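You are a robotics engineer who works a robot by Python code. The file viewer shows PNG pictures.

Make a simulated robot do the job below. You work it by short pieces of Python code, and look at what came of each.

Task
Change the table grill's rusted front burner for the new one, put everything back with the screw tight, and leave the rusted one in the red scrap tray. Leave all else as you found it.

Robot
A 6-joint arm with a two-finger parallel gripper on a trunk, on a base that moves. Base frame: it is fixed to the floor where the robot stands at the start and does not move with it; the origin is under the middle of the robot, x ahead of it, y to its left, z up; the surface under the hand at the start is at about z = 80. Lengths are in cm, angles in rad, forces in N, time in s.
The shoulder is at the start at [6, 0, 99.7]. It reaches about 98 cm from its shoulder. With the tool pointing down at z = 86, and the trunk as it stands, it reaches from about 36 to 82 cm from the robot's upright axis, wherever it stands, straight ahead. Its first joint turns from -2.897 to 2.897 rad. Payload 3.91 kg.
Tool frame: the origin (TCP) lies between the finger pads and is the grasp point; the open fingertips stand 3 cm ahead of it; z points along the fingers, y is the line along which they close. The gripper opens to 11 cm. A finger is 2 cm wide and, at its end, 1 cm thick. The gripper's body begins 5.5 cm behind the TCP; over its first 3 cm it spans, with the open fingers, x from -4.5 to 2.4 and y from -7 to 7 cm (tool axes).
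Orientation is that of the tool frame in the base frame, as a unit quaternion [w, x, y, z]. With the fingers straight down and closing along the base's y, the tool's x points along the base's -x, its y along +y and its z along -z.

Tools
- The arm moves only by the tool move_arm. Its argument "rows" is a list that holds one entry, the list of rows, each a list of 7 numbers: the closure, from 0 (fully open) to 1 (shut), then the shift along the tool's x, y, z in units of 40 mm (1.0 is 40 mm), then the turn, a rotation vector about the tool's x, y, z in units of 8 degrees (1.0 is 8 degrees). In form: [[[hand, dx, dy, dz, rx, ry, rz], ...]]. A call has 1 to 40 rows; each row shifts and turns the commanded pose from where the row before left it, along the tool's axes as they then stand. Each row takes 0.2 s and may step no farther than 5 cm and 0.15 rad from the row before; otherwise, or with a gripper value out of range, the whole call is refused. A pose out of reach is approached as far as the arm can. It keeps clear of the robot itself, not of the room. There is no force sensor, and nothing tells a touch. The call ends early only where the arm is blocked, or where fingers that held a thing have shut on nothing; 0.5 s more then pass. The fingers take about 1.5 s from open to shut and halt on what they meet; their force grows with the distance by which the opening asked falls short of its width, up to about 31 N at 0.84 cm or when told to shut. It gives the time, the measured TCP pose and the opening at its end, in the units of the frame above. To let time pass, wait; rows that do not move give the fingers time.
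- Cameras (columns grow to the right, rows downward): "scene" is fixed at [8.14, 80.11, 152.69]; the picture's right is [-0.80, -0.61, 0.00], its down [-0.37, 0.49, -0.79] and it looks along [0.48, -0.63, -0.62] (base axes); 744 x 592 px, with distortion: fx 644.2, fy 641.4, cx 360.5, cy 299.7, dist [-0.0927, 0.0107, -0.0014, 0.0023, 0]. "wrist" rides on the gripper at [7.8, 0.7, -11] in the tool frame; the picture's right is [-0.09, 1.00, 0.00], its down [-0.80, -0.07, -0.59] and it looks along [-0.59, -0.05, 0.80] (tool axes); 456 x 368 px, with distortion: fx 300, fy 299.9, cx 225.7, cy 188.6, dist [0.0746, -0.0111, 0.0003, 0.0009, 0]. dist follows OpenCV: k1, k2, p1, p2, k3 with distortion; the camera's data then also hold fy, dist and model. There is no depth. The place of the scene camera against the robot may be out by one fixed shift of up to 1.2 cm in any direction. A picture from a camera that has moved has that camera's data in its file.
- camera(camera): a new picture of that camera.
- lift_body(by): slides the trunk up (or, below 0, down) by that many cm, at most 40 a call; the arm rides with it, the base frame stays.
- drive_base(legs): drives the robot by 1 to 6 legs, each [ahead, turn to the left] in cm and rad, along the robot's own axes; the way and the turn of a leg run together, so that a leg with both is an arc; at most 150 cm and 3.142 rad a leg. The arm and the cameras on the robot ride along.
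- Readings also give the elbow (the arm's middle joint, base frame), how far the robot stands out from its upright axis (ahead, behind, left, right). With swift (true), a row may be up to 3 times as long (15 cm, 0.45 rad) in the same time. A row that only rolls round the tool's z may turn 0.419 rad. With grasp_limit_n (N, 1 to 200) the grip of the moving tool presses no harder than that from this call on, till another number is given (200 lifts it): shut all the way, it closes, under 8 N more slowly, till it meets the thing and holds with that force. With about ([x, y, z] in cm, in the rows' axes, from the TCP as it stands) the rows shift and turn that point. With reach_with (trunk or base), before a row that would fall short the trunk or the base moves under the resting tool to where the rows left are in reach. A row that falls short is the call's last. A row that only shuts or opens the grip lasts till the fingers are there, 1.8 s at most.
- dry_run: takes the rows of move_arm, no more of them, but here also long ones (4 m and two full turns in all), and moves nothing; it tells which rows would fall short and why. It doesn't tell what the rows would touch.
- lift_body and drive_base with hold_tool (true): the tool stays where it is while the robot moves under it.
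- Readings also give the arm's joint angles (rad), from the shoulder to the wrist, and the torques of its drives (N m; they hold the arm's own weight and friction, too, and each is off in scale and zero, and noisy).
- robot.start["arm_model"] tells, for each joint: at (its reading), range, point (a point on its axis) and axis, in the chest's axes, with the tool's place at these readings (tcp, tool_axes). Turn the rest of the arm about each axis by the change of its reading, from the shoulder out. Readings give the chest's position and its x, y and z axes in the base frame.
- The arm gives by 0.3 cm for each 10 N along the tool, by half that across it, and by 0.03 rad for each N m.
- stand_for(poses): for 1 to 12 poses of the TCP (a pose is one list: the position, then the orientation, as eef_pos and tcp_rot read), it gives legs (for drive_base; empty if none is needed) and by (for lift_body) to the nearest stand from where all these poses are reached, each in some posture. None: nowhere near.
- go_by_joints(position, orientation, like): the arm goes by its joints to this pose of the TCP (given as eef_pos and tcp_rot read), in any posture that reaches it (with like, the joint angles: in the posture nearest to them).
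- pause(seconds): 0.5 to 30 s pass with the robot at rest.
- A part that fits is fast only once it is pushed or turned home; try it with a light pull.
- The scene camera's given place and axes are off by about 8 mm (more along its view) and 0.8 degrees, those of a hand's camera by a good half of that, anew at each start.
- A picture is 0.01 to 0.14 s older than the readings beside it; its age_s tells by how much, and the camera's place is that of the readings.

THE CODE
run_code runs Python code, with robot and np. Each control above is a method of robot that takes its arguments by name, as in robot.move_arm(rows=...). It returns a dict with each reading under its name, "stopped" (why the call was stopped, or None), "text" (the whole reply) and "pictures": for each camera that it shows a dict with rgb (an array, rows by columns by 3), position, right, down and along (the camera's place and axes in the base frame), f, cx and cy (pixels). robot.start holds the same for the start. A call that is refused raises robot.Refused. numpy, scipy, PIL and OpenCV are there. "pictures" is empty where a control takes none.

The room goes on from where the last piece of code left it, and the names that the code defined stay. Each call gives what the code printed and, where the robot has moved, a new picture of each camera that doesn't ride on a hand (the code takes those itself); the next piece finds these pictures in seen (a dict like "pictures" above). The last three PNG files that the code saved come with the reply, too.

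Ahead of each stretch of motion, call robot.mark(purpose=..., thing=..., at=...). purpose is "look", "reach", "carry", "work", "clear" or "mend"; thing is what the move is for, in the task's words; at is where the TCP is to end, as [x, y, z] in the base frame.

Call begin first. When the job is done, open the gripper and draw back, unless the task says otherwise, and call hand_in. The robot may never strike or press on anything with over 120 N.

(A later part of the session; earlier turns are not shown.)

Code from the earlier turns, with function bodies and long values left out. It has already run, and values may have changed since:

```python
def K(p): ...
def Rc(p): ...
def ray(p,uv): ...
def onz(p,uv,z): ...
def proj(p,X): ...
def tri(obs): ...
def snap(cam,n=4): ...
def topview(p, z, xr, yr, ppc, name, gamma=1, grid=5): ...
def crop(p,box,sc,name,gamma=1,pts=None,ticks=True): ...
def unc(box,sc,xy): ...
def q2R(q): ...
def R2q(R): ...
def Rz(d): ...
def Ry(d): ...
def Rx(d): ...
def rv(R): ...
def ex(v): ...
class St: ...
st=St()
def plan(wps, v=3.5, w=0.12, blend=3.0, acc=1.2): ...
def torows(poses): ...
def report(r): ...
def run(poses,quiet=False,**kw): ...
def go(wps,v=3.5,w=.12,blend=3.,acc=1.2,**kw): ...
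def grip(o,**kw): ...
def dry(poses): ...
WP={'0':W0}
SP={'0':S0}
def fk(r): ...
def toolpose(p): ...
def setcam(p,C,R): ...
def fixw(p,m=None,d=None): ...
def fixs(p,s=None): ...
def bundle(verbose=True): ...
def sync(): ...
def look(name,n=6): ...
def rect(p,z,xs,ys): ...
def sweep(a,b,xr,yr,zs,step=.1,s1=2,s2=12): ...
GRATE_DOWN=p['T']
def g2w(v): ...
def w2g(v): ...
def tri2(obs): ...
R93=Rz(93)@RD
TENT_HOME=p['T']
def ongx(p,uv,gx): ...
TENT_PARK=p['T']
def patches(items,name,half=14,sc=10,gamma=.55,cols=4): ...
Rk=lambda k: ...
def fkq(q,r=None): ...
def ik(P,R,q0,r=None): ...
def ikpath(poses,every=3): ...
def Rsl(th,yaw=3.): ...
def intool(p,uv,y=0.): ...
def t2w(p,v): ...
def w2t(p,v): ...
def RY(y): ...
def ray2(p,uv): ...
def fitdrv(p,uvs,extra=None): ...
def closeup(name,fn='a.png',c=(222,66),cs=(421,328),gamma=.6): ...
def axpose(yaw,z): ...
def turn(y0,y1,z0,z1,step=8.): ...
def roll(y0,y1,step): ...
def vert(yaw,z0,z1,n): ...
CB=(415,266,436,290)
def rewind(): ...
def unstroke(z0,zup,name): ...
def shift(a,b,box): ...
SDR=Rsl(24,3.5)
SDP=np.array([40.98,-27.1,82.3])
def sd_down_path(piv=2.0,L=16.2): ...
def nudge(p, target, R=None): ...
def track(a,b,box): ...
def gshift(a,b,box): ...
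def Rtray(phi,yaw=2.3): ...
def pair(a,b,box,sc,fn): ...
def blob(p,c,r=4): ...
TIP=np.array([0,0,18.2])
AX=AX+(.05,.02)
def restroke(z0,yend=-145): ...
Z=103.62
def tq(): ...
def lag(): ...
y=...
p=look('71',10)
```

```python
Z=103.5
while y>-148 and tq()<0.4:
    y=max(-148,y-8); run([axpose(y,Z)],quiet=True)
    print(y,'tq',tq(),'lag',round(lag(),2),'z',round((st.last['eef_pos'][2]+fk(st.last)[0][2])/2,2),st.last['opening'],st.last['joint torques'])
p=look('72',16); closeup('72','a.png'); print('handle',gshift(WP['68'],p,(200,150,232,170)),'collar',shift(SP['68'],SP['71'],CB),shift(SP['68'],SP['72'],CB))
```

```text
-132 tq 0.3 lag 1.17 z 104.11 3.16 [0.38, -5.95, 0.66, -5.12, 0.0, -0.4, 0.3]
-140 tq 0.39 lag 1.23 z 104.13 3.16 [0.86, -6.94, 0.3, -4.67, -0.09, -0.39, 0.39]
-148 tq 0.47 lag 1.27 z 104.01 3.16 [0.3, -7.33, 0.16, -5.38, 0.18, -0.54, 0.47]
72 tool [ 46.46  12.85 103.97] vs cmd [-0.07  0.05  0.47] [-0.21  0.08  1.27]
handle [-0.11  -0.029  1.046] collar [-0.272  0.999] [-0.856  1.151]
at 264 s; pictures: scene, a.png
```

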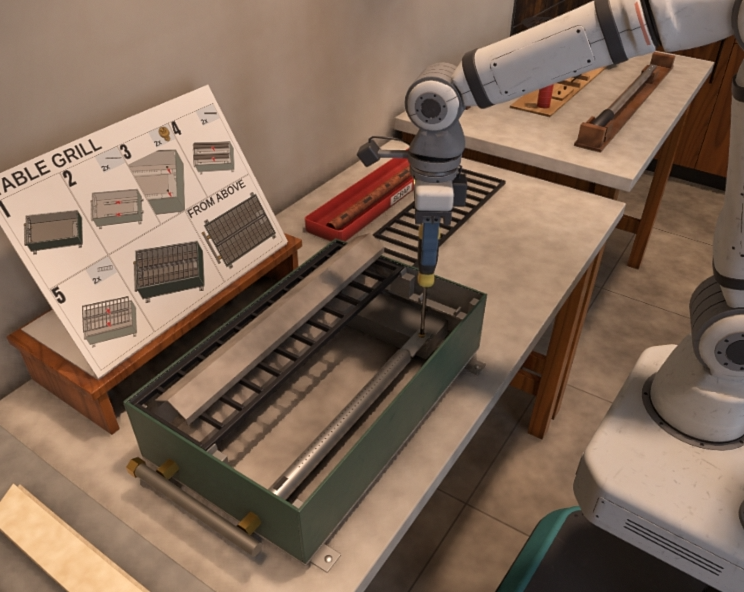

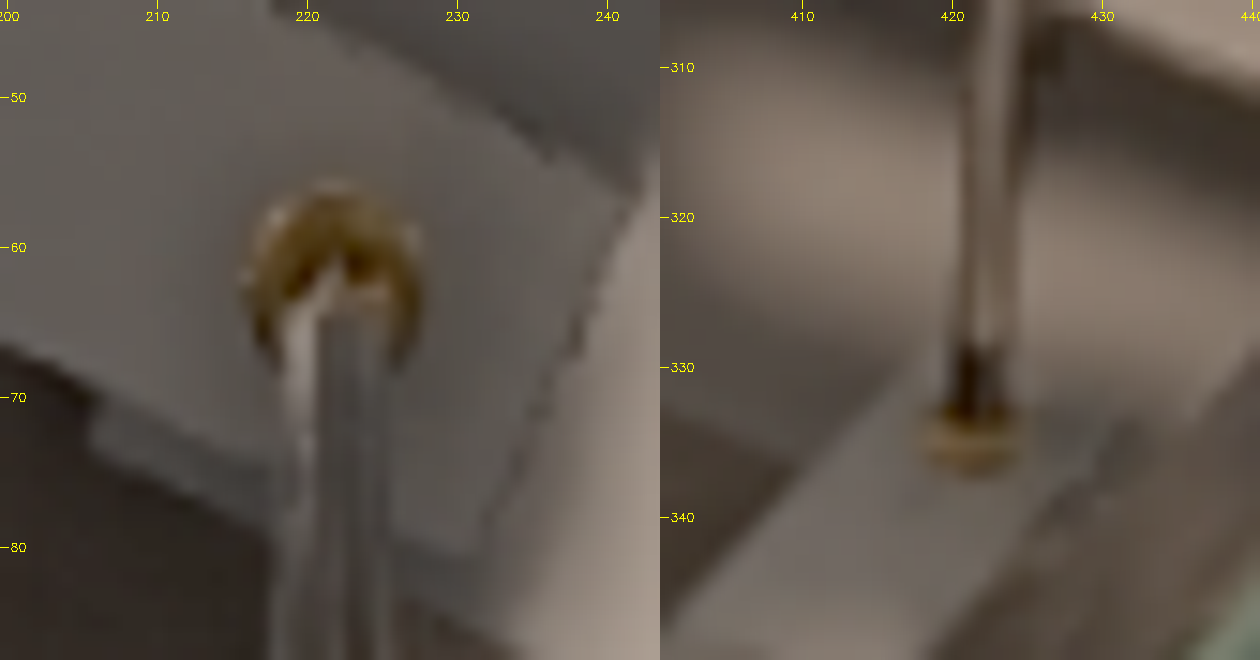

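```python
run([axpose(-144,103.6)]+vert(-144,103.6,105.2,4)+[axpose(yy,105.2) for yy in roll(-144,-50,23)])
p=look('73',24); closeup('73','a.png',c=(222,62))
```

```text
t 266.5 pos [46.59, 12.78, 105.25] err [ 0.06 -0.02  0.05] rot err [0.  0.  0.2] open 3.12 stopped None
   q [-0.305, 0.101, 0.0, 1.941, 0.0, 1.1, 1.175] tq [0.13, -12.33, 0.24, -9.77, -0.21, 0.07, -0.04]
73 tool [ 46.53  12.7  105.24] vs cmd [-0.   -0.1   0.04] [-0.05  0.01  0.16]
at 266 s; pictures: scene, a.png
```

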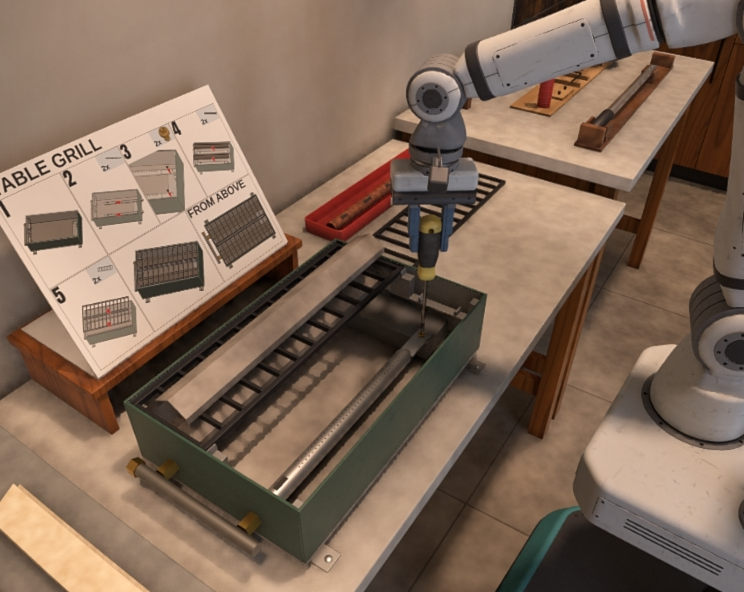

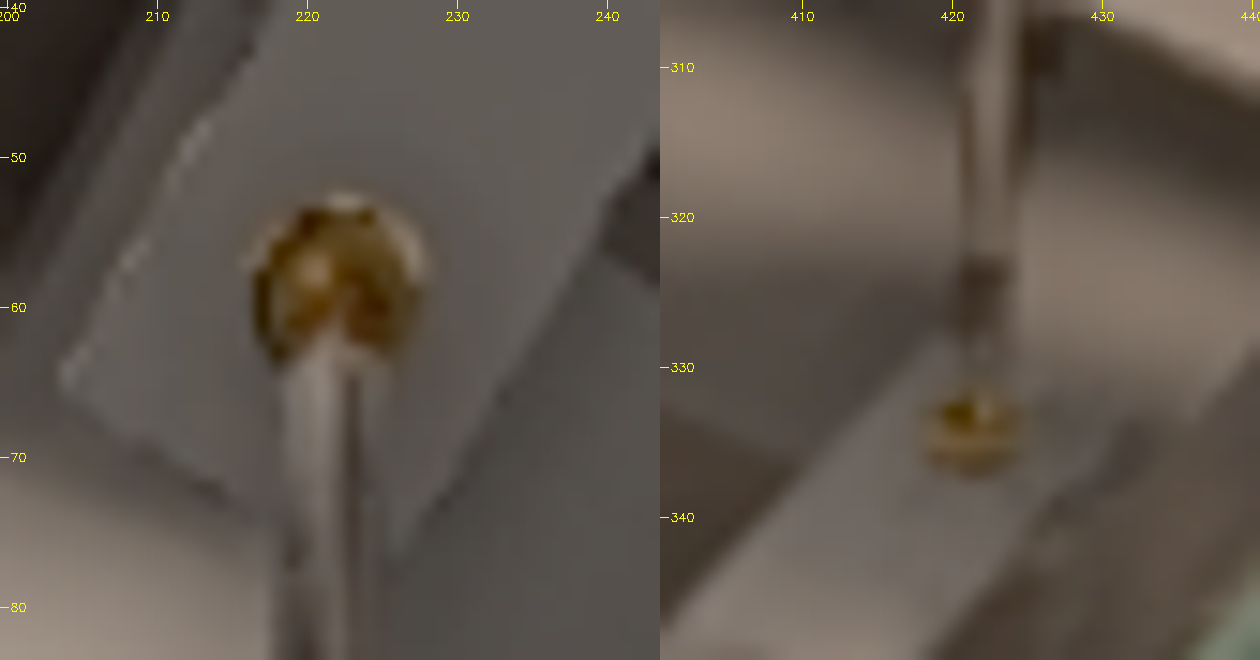

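```python
Z=103.42; y=-50
run(vert(y,105.2,Z,6)+[axpose(-56,Z),axpose(-62,Z)],quiet=True); y=-62
def line(): print(y,'tq',tq(),'lag',round(lag(),2),'z',round((st.last['eef_pos'][2]+fk(st.last)[0][2])/2,2),st.last['opening'],st.last['joint torques'])
line(); best=tq()
while y>-135 and tq()<0.78 and not (best>0.3 and tq()<best-.12):
    y-=9; run([axpose(y,Z)],quiet=True); line()
    if best>0.45 and tq()<=best+0.0 and y<-90: break
    best=max(best,tq())
p=look('74',16); closeup('74','a.png'); print('handle',gshift(WP['68'],p,(200,150,232,170))); crop(p,(120,0,340,250),3,'b.png',gamma=.7)
```

```text
-62 tq 0.6 lag 1.36 z 104.06 3.15 [0.39, -6.05, 0.39, -3.96, 0.05, -0.28, 0.6]
-71 tq 0.74 lag 1.64 z 104.08 3.15 [0.99, -5.86, 0.17, -3.68, 0.2, -0.39, 0.74]
-80 tq 0.71 lag 1.65 z 104.09 3.15 [0.61, -5.84, 0.14, -3.56, 0.18, -0.04, 0.71]
-89 tq 0.9 lag 2.15 z 104.01 3.15 [0.77, -5.22, 0.09, -4.57, 0.39, -0.22, 0.9]
74 tool [ 46.47  12.69 104.01] vs cmd [-0.06 -0.11  0.59] [ 0.12 -0.17  2.1 ]
handle [-2.653  0.975  0.844]
at 270 s; pictures: scene, a.png, b.png
```

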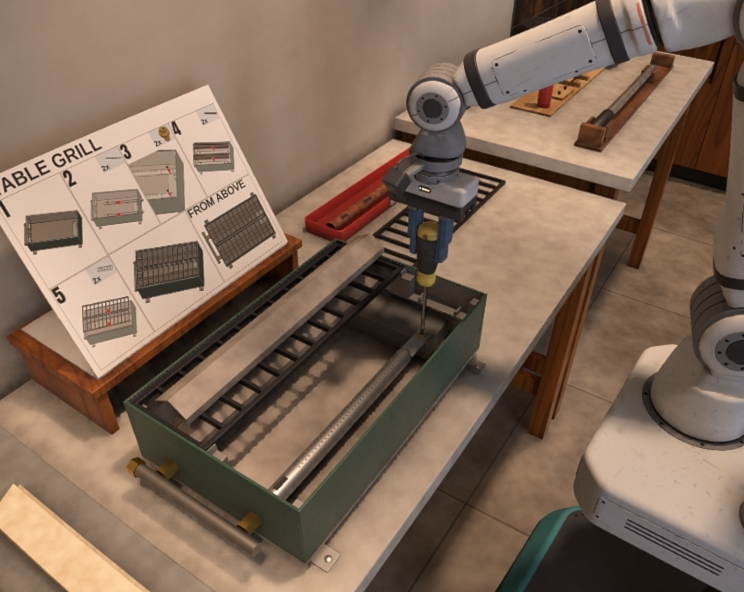

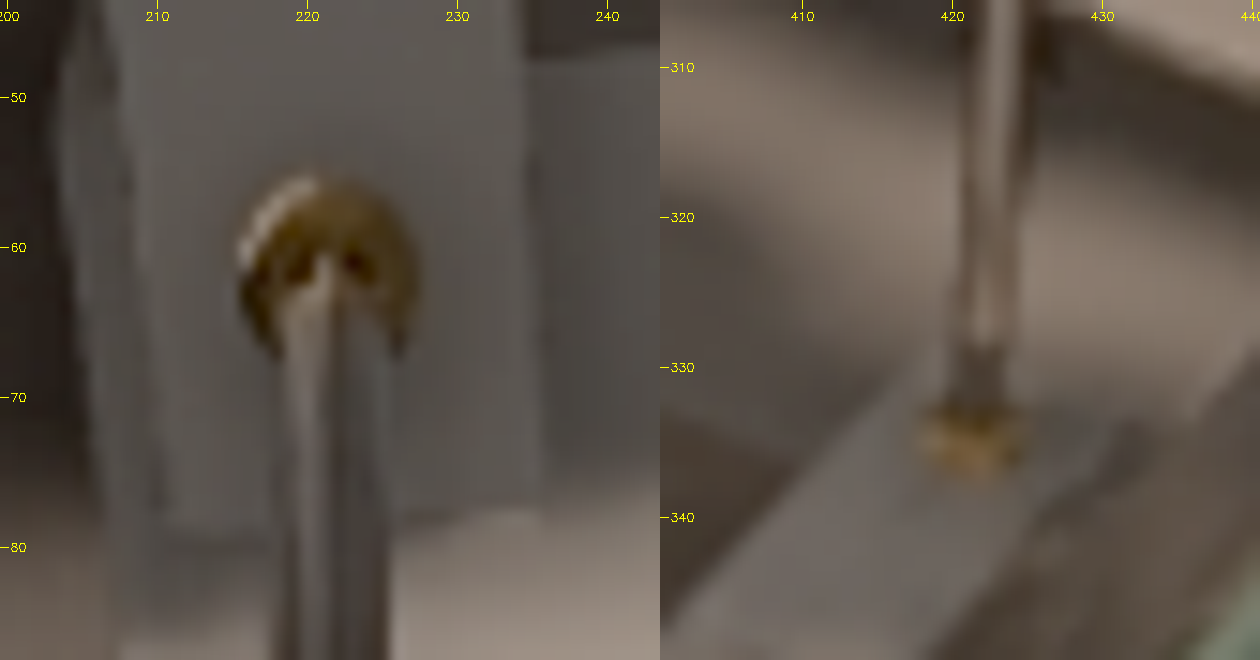

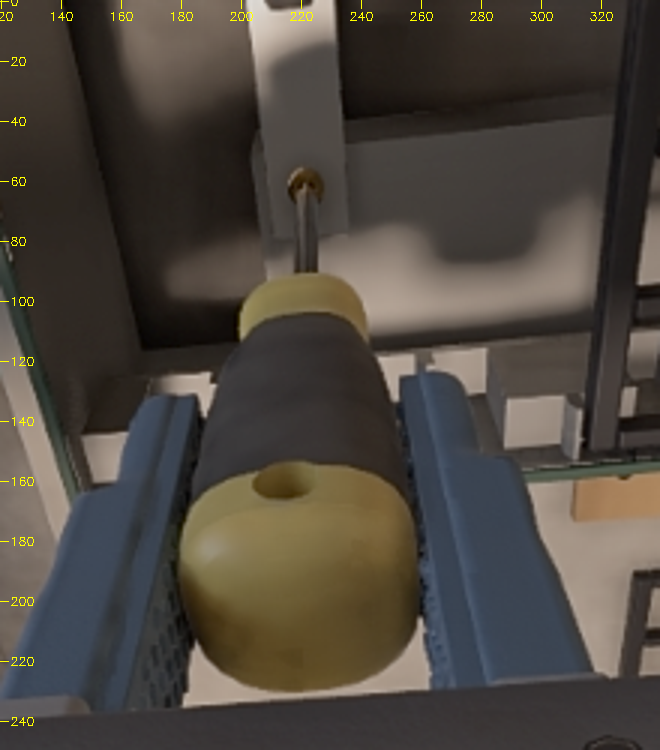

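```python
robot.mark(purpose='carry',thing='screwdriver',at=list(SDP))
run([axpose(-86.5,103.7)]+vert(-86.5,103.7,105.3,3),quiet=True)
sync(); SDP=np.array([41.0,-27.1,82.33]); tipw,arc=sd_down_path()
ps=plan([((AX[0],AX[1],113.5),RY(-35),0),((44.5,-3,113.3),RY(75),0),((41.5,-24,99),Rsl(45,3.5),0),(arc[0]+(0,0,.6),SDR,0,2.)]+[(a,SDR,0,.9) for a in arc[1:]],v=3.8,w=.145,blend=2.5,acc=.8)
tips=np.array([w2g(P+R@TIP) for P,R,o in ps]); assert not np.any((tips[:,1]>-25)&(tips[:,1]<-21)&(tips[:,2]<94.3)); print(len(ps))
k=len(ps)-40
if k>0: run(ps[:k],quiet=True)
run(ps[max(k,0):])
p=look('75'); crop(p,(120,0,340,250),3,'a.png',gamma=.7)
```

```text
42
t 280.6 pos [40.96, -27.14, 82.46] err [-0.04 -0.04  0.13] rot err [-1.34  0.01 -0.15] open 3.16 stopped None
   q [0.239, 0.721, 0.0, 2.37, -1.848, 1.159, -0.054] tq [-0.3, -17.77, 0.47, -3.13, -0.19, -0.15, -0.14]
75 tool [ 41.   -27.13  82.51] vs cmd [-0.   -0.03  0.18] [-1.3   0.01 -0.1 ]
at 281 s; pictures: scene, a.png
```

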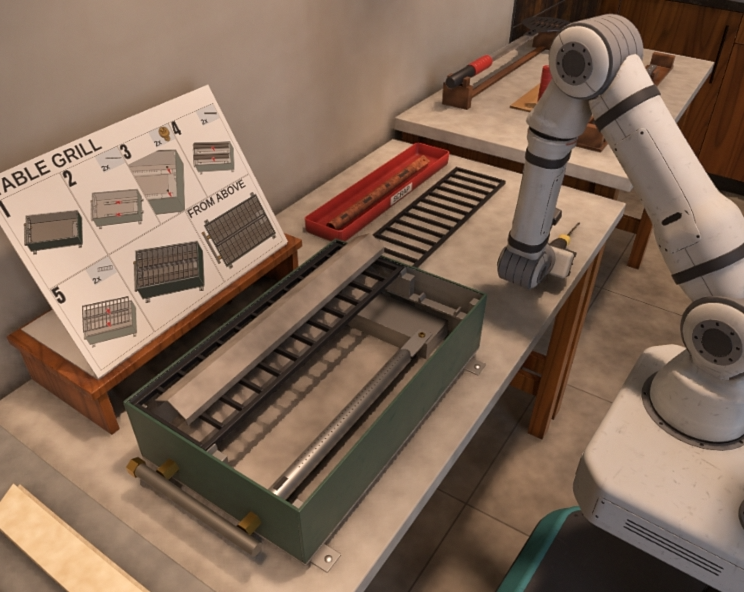

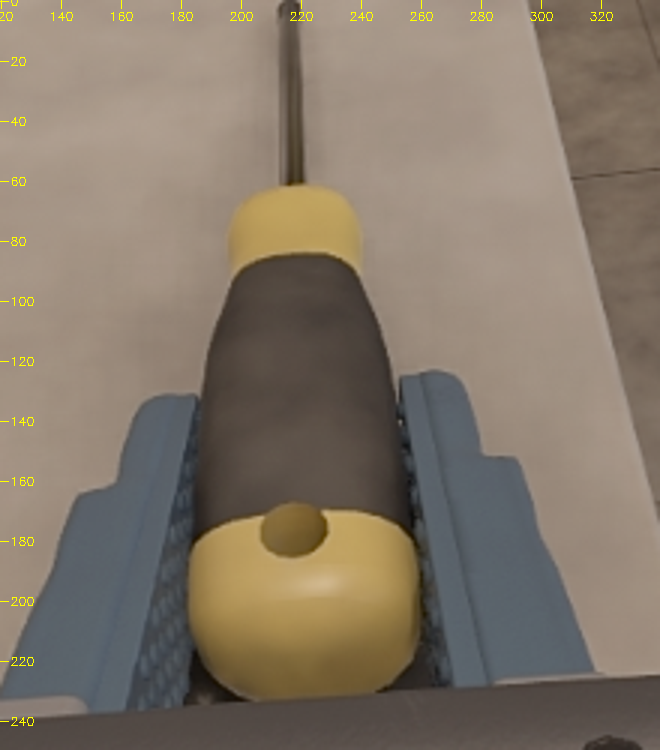

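```python
robot.mark(purpose='clear',thing='screwdriver',at=[41,-25.5,88.5])
P=st.P+(0,0,-.25); run([(P,st.R,0),(P,st.R,0),(P,st.R,4.8)])
p=look('76'); crop(p,(120,0,340,250),2.5,'a.png',gamma=.7)
sync(); TP=TENT_PARK[0]; print(TP,TENT_HOME[0],WP['9']['T'][0])
robot.mark(purpose='reach',thing='front heat tent',at=list(TP))
go([((41,-25.5,88.5),Rsl(27,3.5),4.8),((46,-8,101),Rsl(72),7),((TP[0],TP[1],103),R93,7.6),((TP[0],TP[1],99.5),R93,7.6)],v=4,w=.14,blend=3.5,acc=.8)
p=look('77',10); topview(p,94,(52,68),(20,44),40,'b.png',gamma=.7,grid=1)
pair(SP['10o'],SP['77'],(395,310,450,365),11,'c.png')
```

```text
t 281.5 pos [41.11, -27.15, 82.12] err [ 0.11 -0.05  0.04] rot err [-0.33  0.24 -0.28] open 4.75 stopped None
   q [0.241, 0.724, 0.0, 2.367, -1.848, 1.145, -0.058] tq [0.6, -18.64, 0.28, -2.78, -0.32, 0.99, -0.12]
76 tool [ 41.05 -27.12  82.16] vs cmd [ 0.05 -0.02  0.08] [-0.4   0.24 -0.19]
[60.252 28.6   95.511] [45.539 29.285 90.697] [45.654 29.346 97.688]
t 286.5 pos [59.88, 28.49, 99.79] err [-0.37 -0.11  0.29] rot err [ 0.08 -0.08  0.16] open 7.57 stopped None
   q [-0.485, 0.585, 0.0, 1.377, 0.002, 1.178, -1.141] tq [0.06, -22.27, 0.26, -9.49, -0.17, -0.02, -0.11]
77 tool [59.88 28.47 99.85] vs cmd [-0.38 -0.13  0.35] [ 0.11 -0.05  0.12]
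at 286 s; pictures: scene, a.png, b.png, c.png
```

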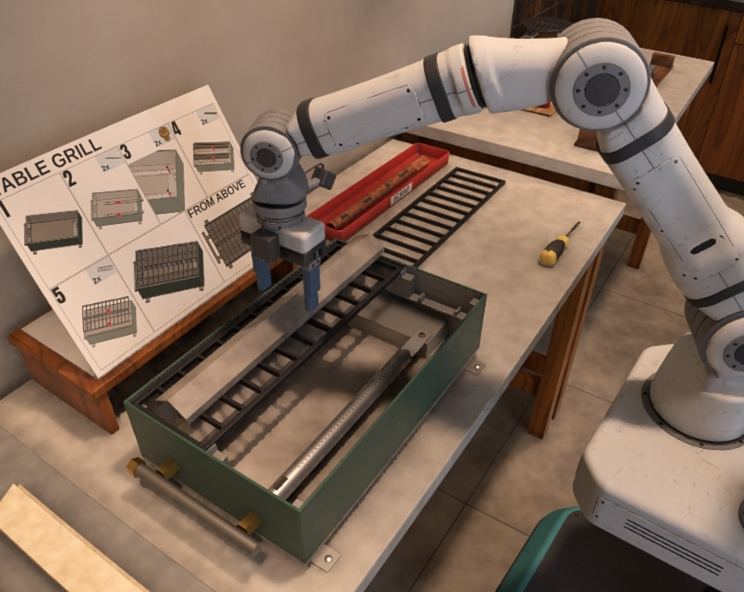

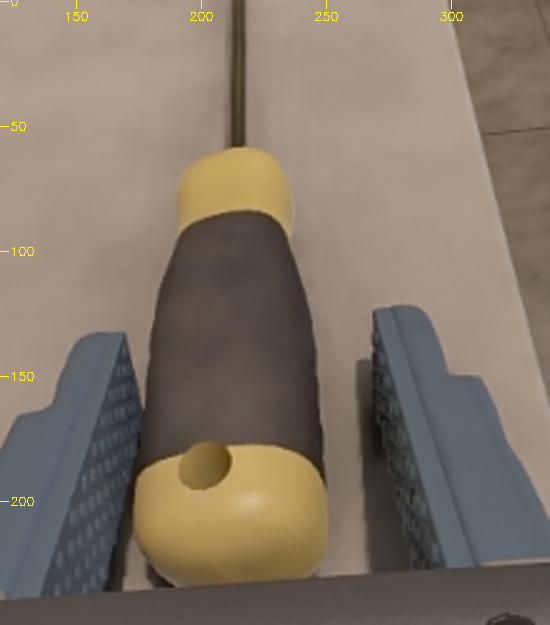

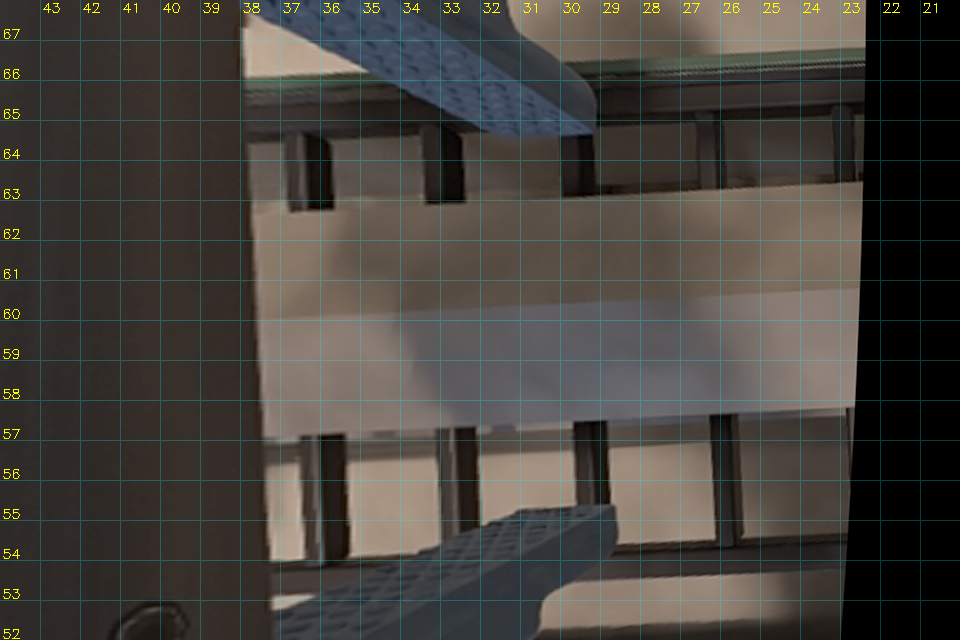

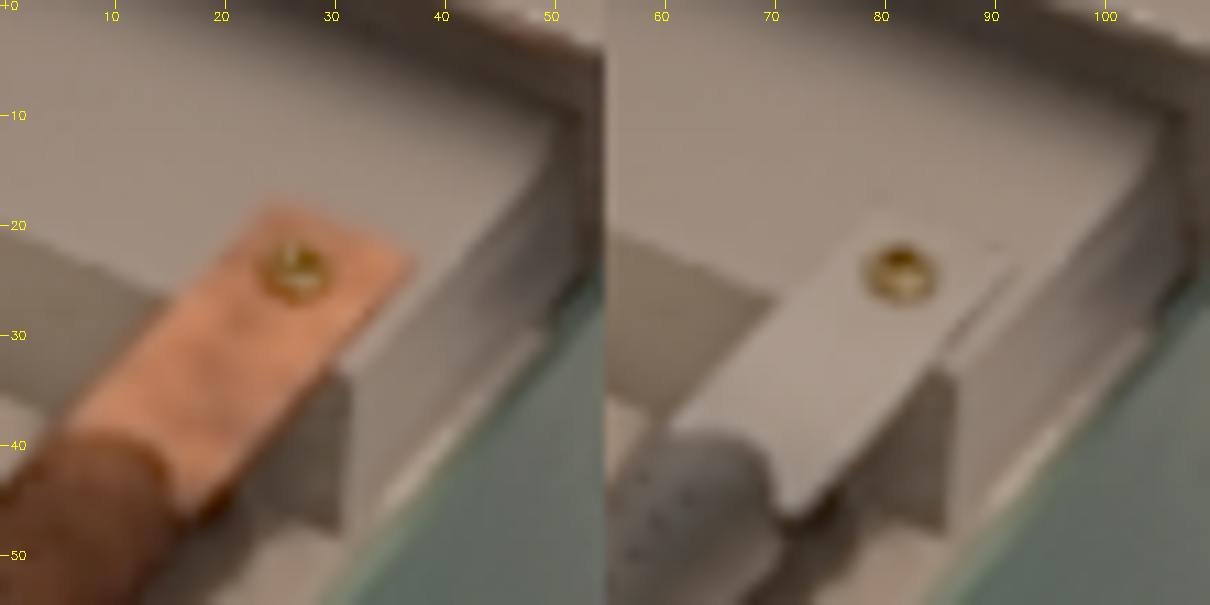

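```python
sync()
go([((60.33,28.6,95.45),R93,7.4)],v=1.5,acc=.4)
grip(0,grasp_limit_n=25)
p=look('78',6); dT=p['T'][0]-TP; print(dT)
sync()
robot.mark(purpose='carry',thing='front heat tent',at=list(TENT_HOME[0]))
T9=WP['9']['T'][0]
go([(st.P+(0,0,2.4),R93,0,1.2),(np.array([45.6,29.3+dT[1],97.7]),R93,0)],v=3,acc=.5,blend=1.2)
p=look('79',10)
pair(SP['9'],SP['79'],(220,430,290,495),9,'a.png'); pair(SP['9'],SP['79'],(410,245,480,310),9,'b.png')
im=np.hstack([WP['9']['rgb'][0:240,100:320],p['rgb'][0:240,100:320]]); crop(im,None,2.8,'c.png',gamma=.7)
```

```text
t 288.3 pos [60.36, 28.68, 95.48] err [0.03 0.08 0.03] rot err [ 0.08 -0.08  0.16] open 7.57 stopped None
   q [-0.485, 0.635, 0.0, 1.412, 0.002, 1.093, -1.141] tq [0.74, -22.8, 0.43, -9.8, -0.2, 0.02, -0.16]
t 289.8 pos [60.35, 28.78, 95.46] err [0.02 0.18 0.01] rot err [-0.    0.    0.16] open 5.56 stopped None
   q [-0.485, 0.637, 0.0, 1.41, 0.002, 1.093, -1.141] tq [0.35, -24.05, 0.34, -10.81, -0.03, 0.13, -0.11]
78 tool [60.4  28.74 95.45] vs cmd [ 0.07  0.14 -0.  ] [ 0.06 -0.01  0.11]
[ 0.151  0.14  -0.064]
t 292.5 pos [45.75, 29.43, 97.71] err [ 0.15 -0.01  0.01] rot err [0.   0.   0.16] open 5.56 stopped None
   q [-0.637, 0.335, 0.0, 1.841, 0.002, 0.963, -0.99] tq [0.32, -19.41, 0.46, -9.95, -0.25, 0.09, -0.13]
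79 tool [45.67 29.44 97.71] vs cmd [ 0.07 -0.    0.01] [ 0.06 -0.02  0.17]
at 293 s; pictures: scene, a.png, b.png, c.png
```

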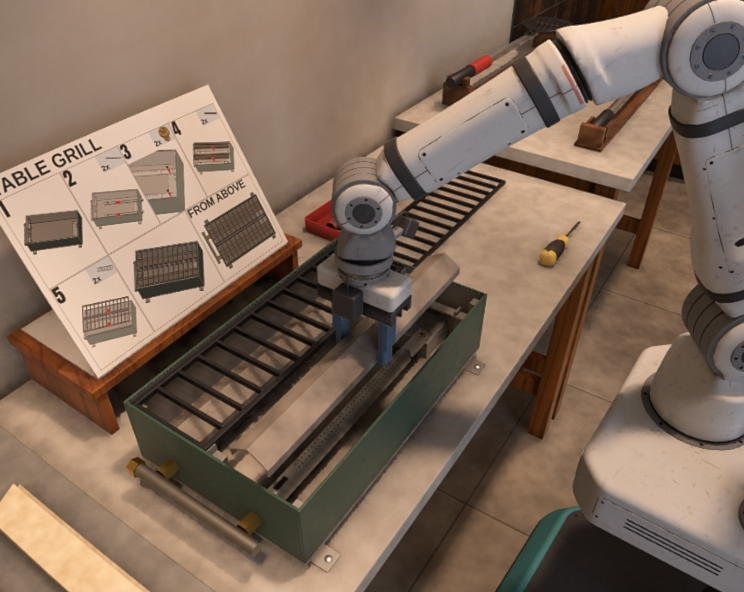

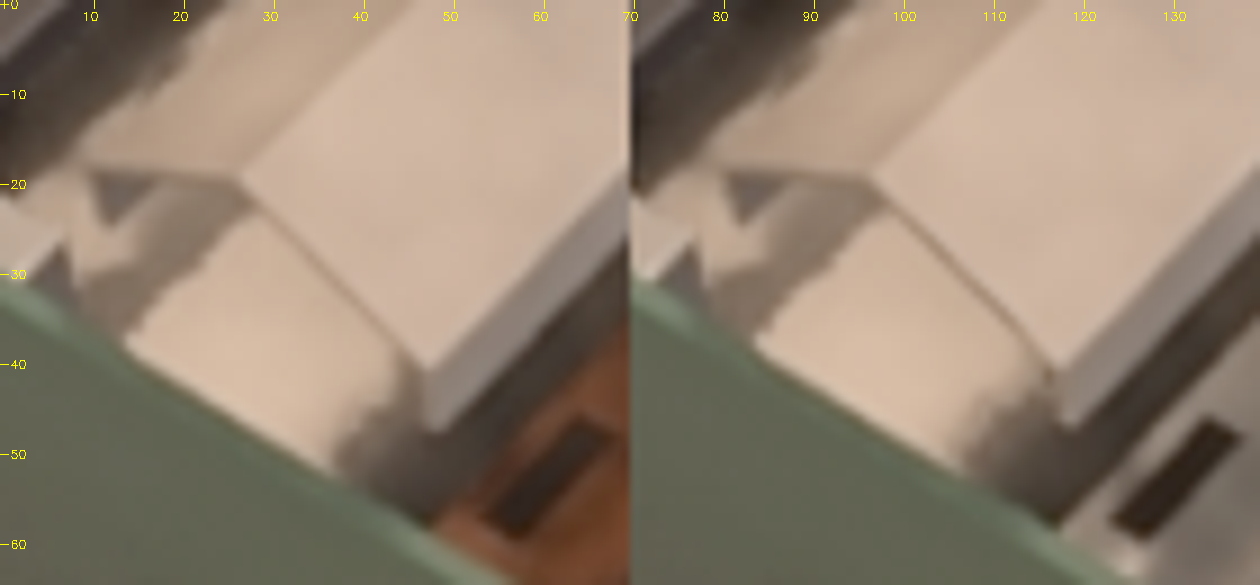

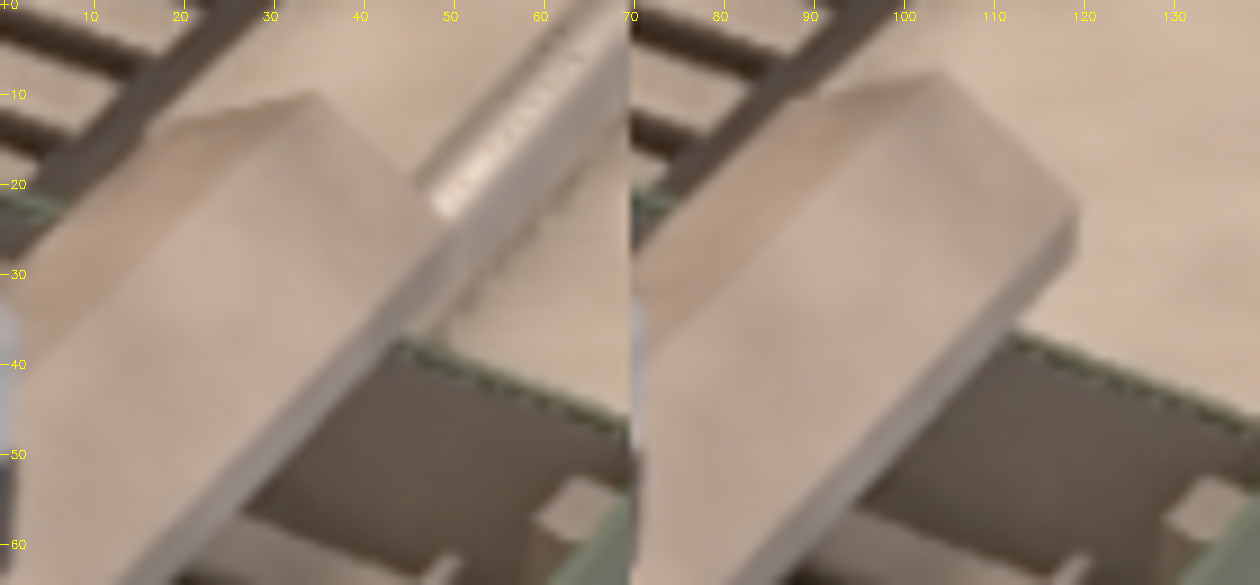

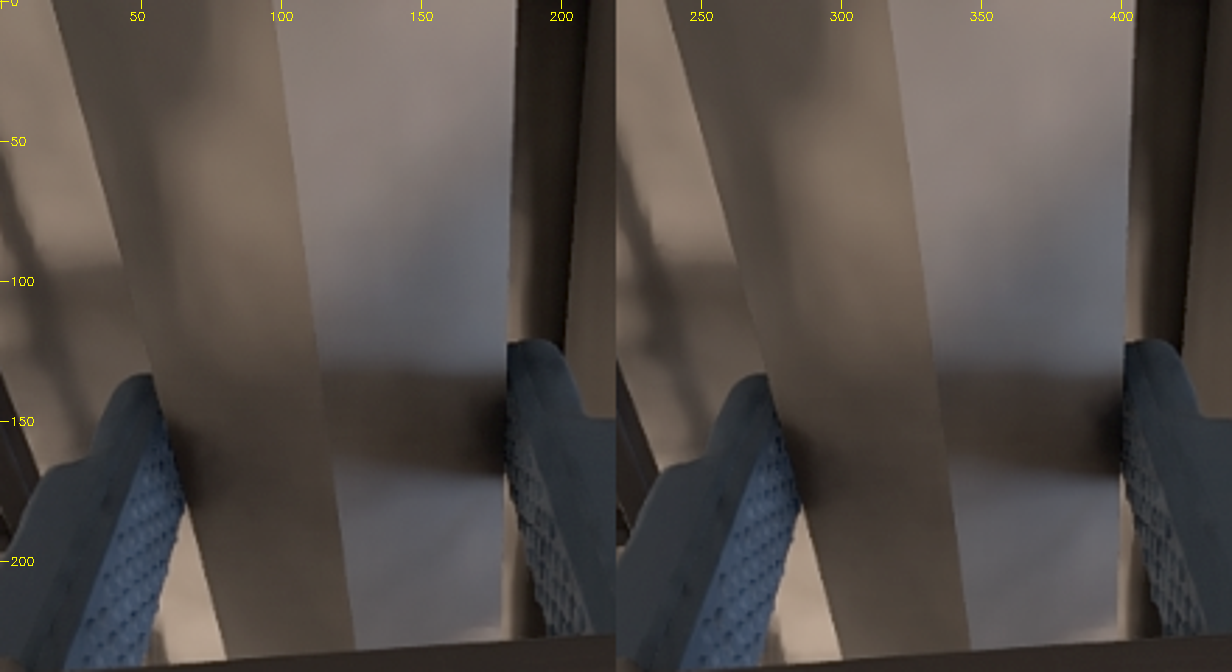

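```python
Rn=Rx(.42)@Rz(-.22)@st.R
go([(nudge(p,(45.57,29.39,95.6)),Rn,0),(nudge(p,(45.55,29.39,90.58)),Rn,0)],v=1.0,acc=.3,blend=1)
p=look('80',8)
pair(SP['8g'],SP['80'],(400,275,480,335),8,'a.png'); pair(SP['8g'],SP['80'],(225,445,305,515),8,'b.png')
```

```text
t 295.5 pos [45.43, 29.26, 90.61] err [-0.05 -0.13  0.04] rot err [ 0.23 -0.15  0.3 ] open 5.56 stopped None
   q [-0.635, 0.426, 0.0, 1.925, 0.014, 0.782, -0.998] tq [0.23, -19.49, 0.32, -8.52, -0.06, 0.16, 0.08]
80 tool [45.46 29.29 90.64] vs cmd [-0.02 -0.1   0.07] [ 0.27 -0.06  0.21]
at 296 s; pictures: scene, a.png, b.png
```

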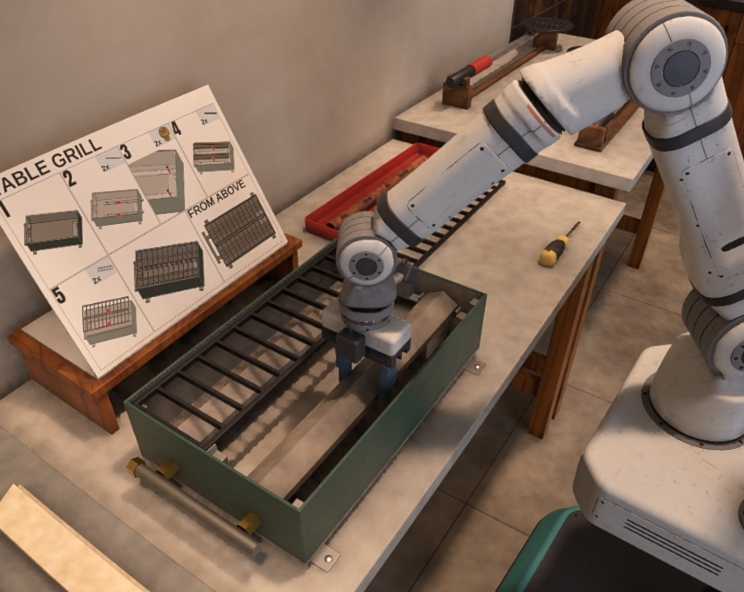

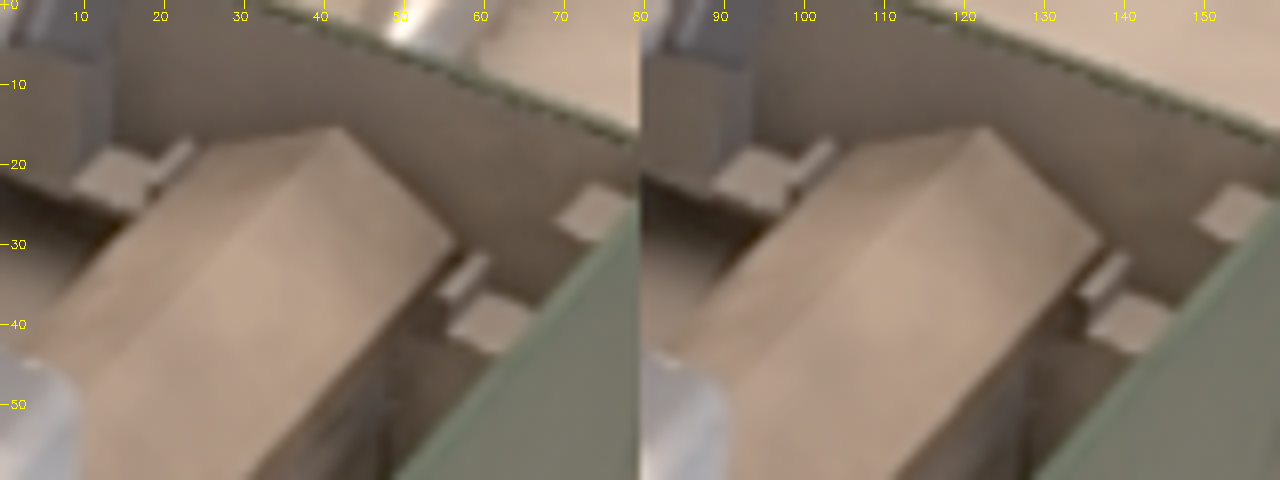

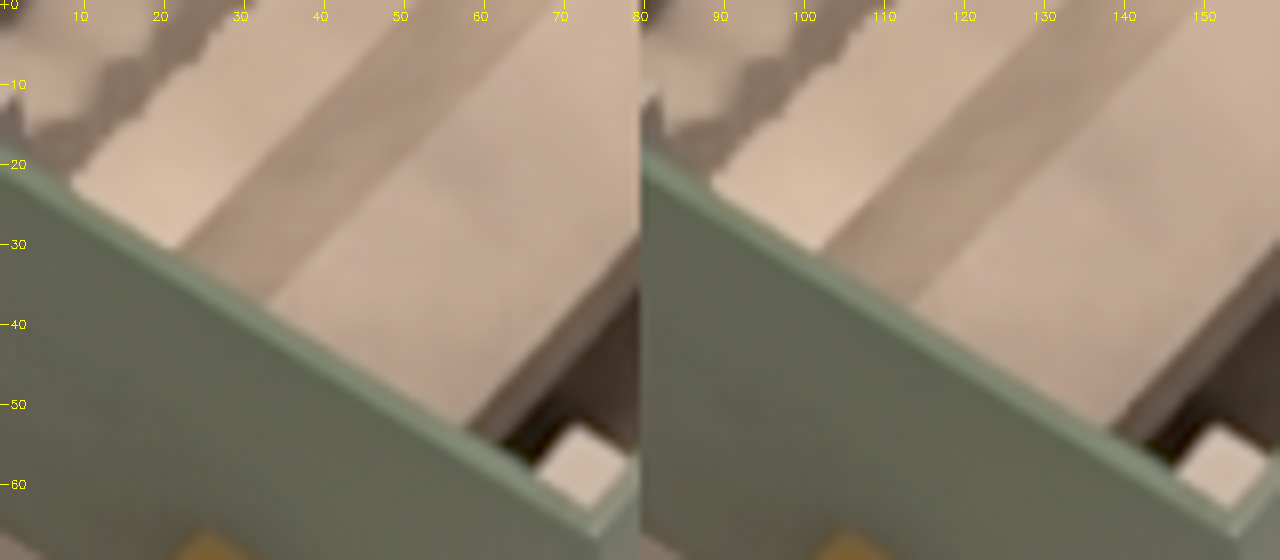

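```python
robot.mark(purpose='clear',thing='front heat tent',at=[45.5,29.3,100])
grip(7.4,grasp_limit_n=200)
sync(); GD=GRATE_DOWN[0]; RGr=RY(3.15)
robot.mark(purpose='reach',thing='front grate',at=list(GD))
go([((45.5,29.3,97.5),R93,7.4),((48,22,100),RY(80),6.5),((66,-20,99),RY(15),2.2),((GD[0],GD[1],92),RGr,2.2),((GD[0],GD[1],85.5),RGr,2.2,2)],v=4,w=.14,blend=3,acc=.8)
p=look('81',8); topview(p,80.85,(60,78),(-38,-20),45,'a.png',gamma=.7,grid=1)
pair(SP['5'],SP['81'],(200,260,490,515),2.3,'b.png')
```

```text
t 296.3 pos [45.44, 29.38, 90.59] err [-0.04 -0.01  0.02] rot err [ 0.23  0.02 -0.27] open 7.36 stopped None
   q [-0.635, 0.429, 0.0, 1.925, 0.014, 0.78, -0.99] tq [0.26, -18.51, 0.33, -7.98, -0.23, -0.01, -0.08]
t 301.7 pos [69.26, -28.96, 85.45] err [ 0.26  0.05 -0.05] rot err [-0.    0.11  0.52] open 2.19 stopped None
   q [0.429, 0.96, 0.0, 1.086, 0.0, 1.098, -0.492] tq [-0.12, -28.08, 0.17, -8.91, -0.27, 0.0, -0.03]
81 tool [ 69.23 -28.92  85.47] vs cmd [ 0.22  0.1  -0.03] [0.04 0.09 0.45]
at 302 s; pictures: scene, a.png, b.png
```

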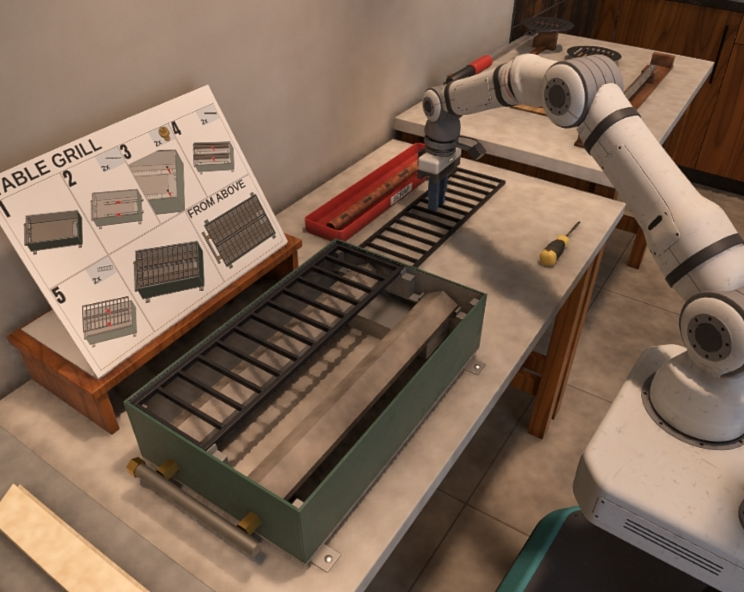

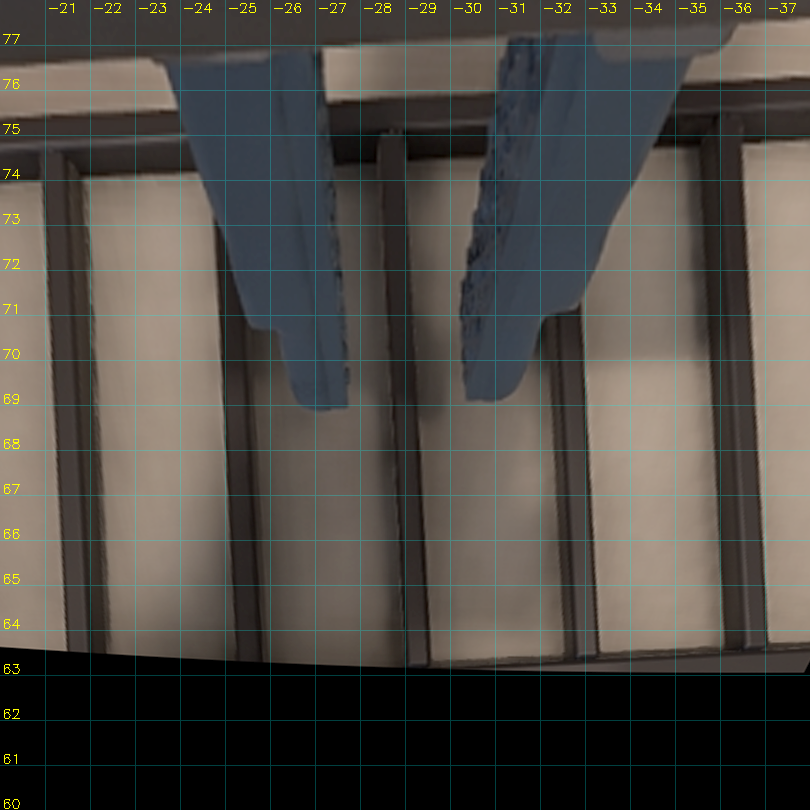

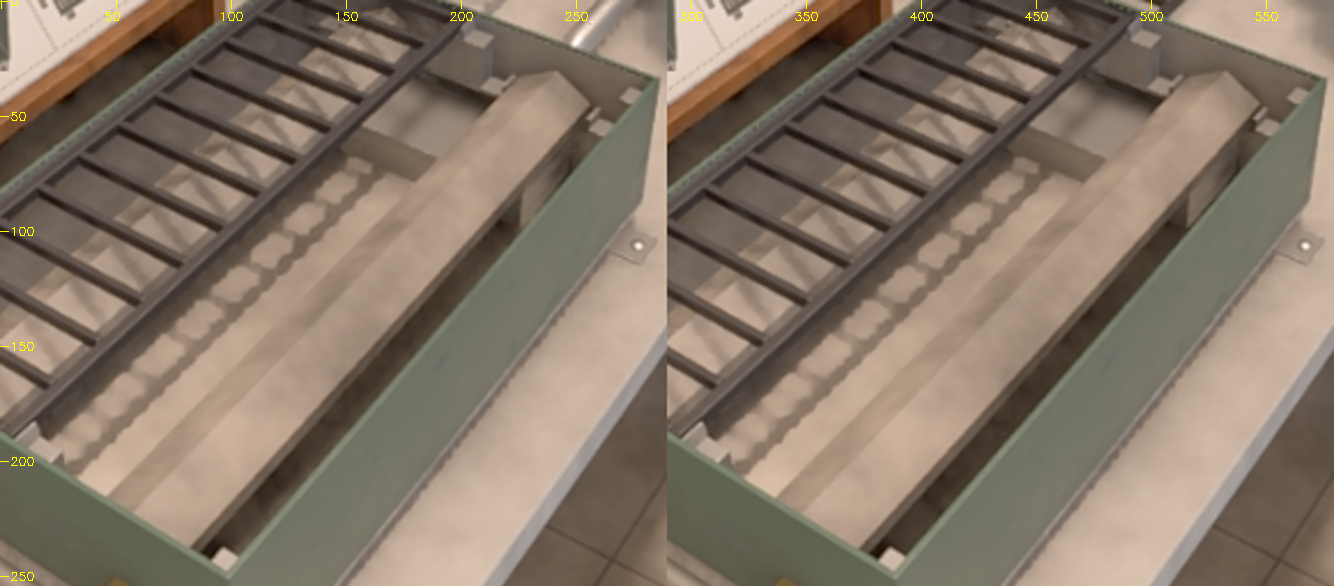

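```python
sync()
go([((69.08,-29.0,83.05),RY(3.1),2.2)],v=1,acc=.35)
grip(0)
p=look('82',6); sync()
robot.mark(purpose='carry',thing='front grate',at=[45.55,29.45,94.6])
go([((69,-29,87),None,0,1.5),((68.5,-28,97),RY(3.15),0),((63,-14,99.5),RY(3.15),0),((45.55,29.43,99.3),RY(3.15),0)],v=3.3,blend=4,acc=.6)
p=look('83',10)
im=np.vstack([WP['4']['rgb'][0:130,60:400],p['rgb'][0:130,60:400]]); crop(im,None,3.5,'a.png',gamma=.6)
pair(SP['4'],SP['83'],(195,410,320,500),5,'b.png'); pair(SP['4'],SP['83'],(395,235,495,310),6,'c.png')
```

```text
t 303.2 pos [69.03, -29.12, 83.13] err [-0.05 -0.12  0.08] rot err [-0.    0.11 -0.01] open 2.19 stopped None
   q [0.433, 0.984, 0.0, 1.103, 0.0, 1.054, -0.487] tq [0.22, -28.57, 0.28, -9.09, -0.21, -0.02, -0.13]
t 304.0 pos [69.11, -29.05, 83.08] err [ 0.03 -0.05  0.03] rot err [-0.    0.   -0.12] open 0.6 stopped None
   q [0.431, 0.983, 0.0, 1.108, 0.0, 1.052, -0.482] tq [-0.34, -27.94, 0.21, -9.33, -0.06, 0.03, -0.05]
82 tool [ 69.03 -29.01  83.1 ] vs cmd [-0.05 -0.01  0.05] [ 0.    0.05 -0.16]
t 310.3 pos [45.65, 29.5, 99.14] err [ 0.1   0.07 -0.16] rot err [-0.46 -0.01 -0.4 ] open 0.6 stopped None
   q [-0.641, 0.321, 0.0, 1.82, -0.007, 1.004, 0.597] tq [0.01, -22.15, 0.4, -13.03, -0.21, -0.12, -0.08]
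83 tool [45.62 29.48 99.12] vs cmd [ 0.07  0.05 -0.18] [-0.38 -0.03 -0.39]
at 310 s; pictures: scene, a.png, b.png, c.png
```

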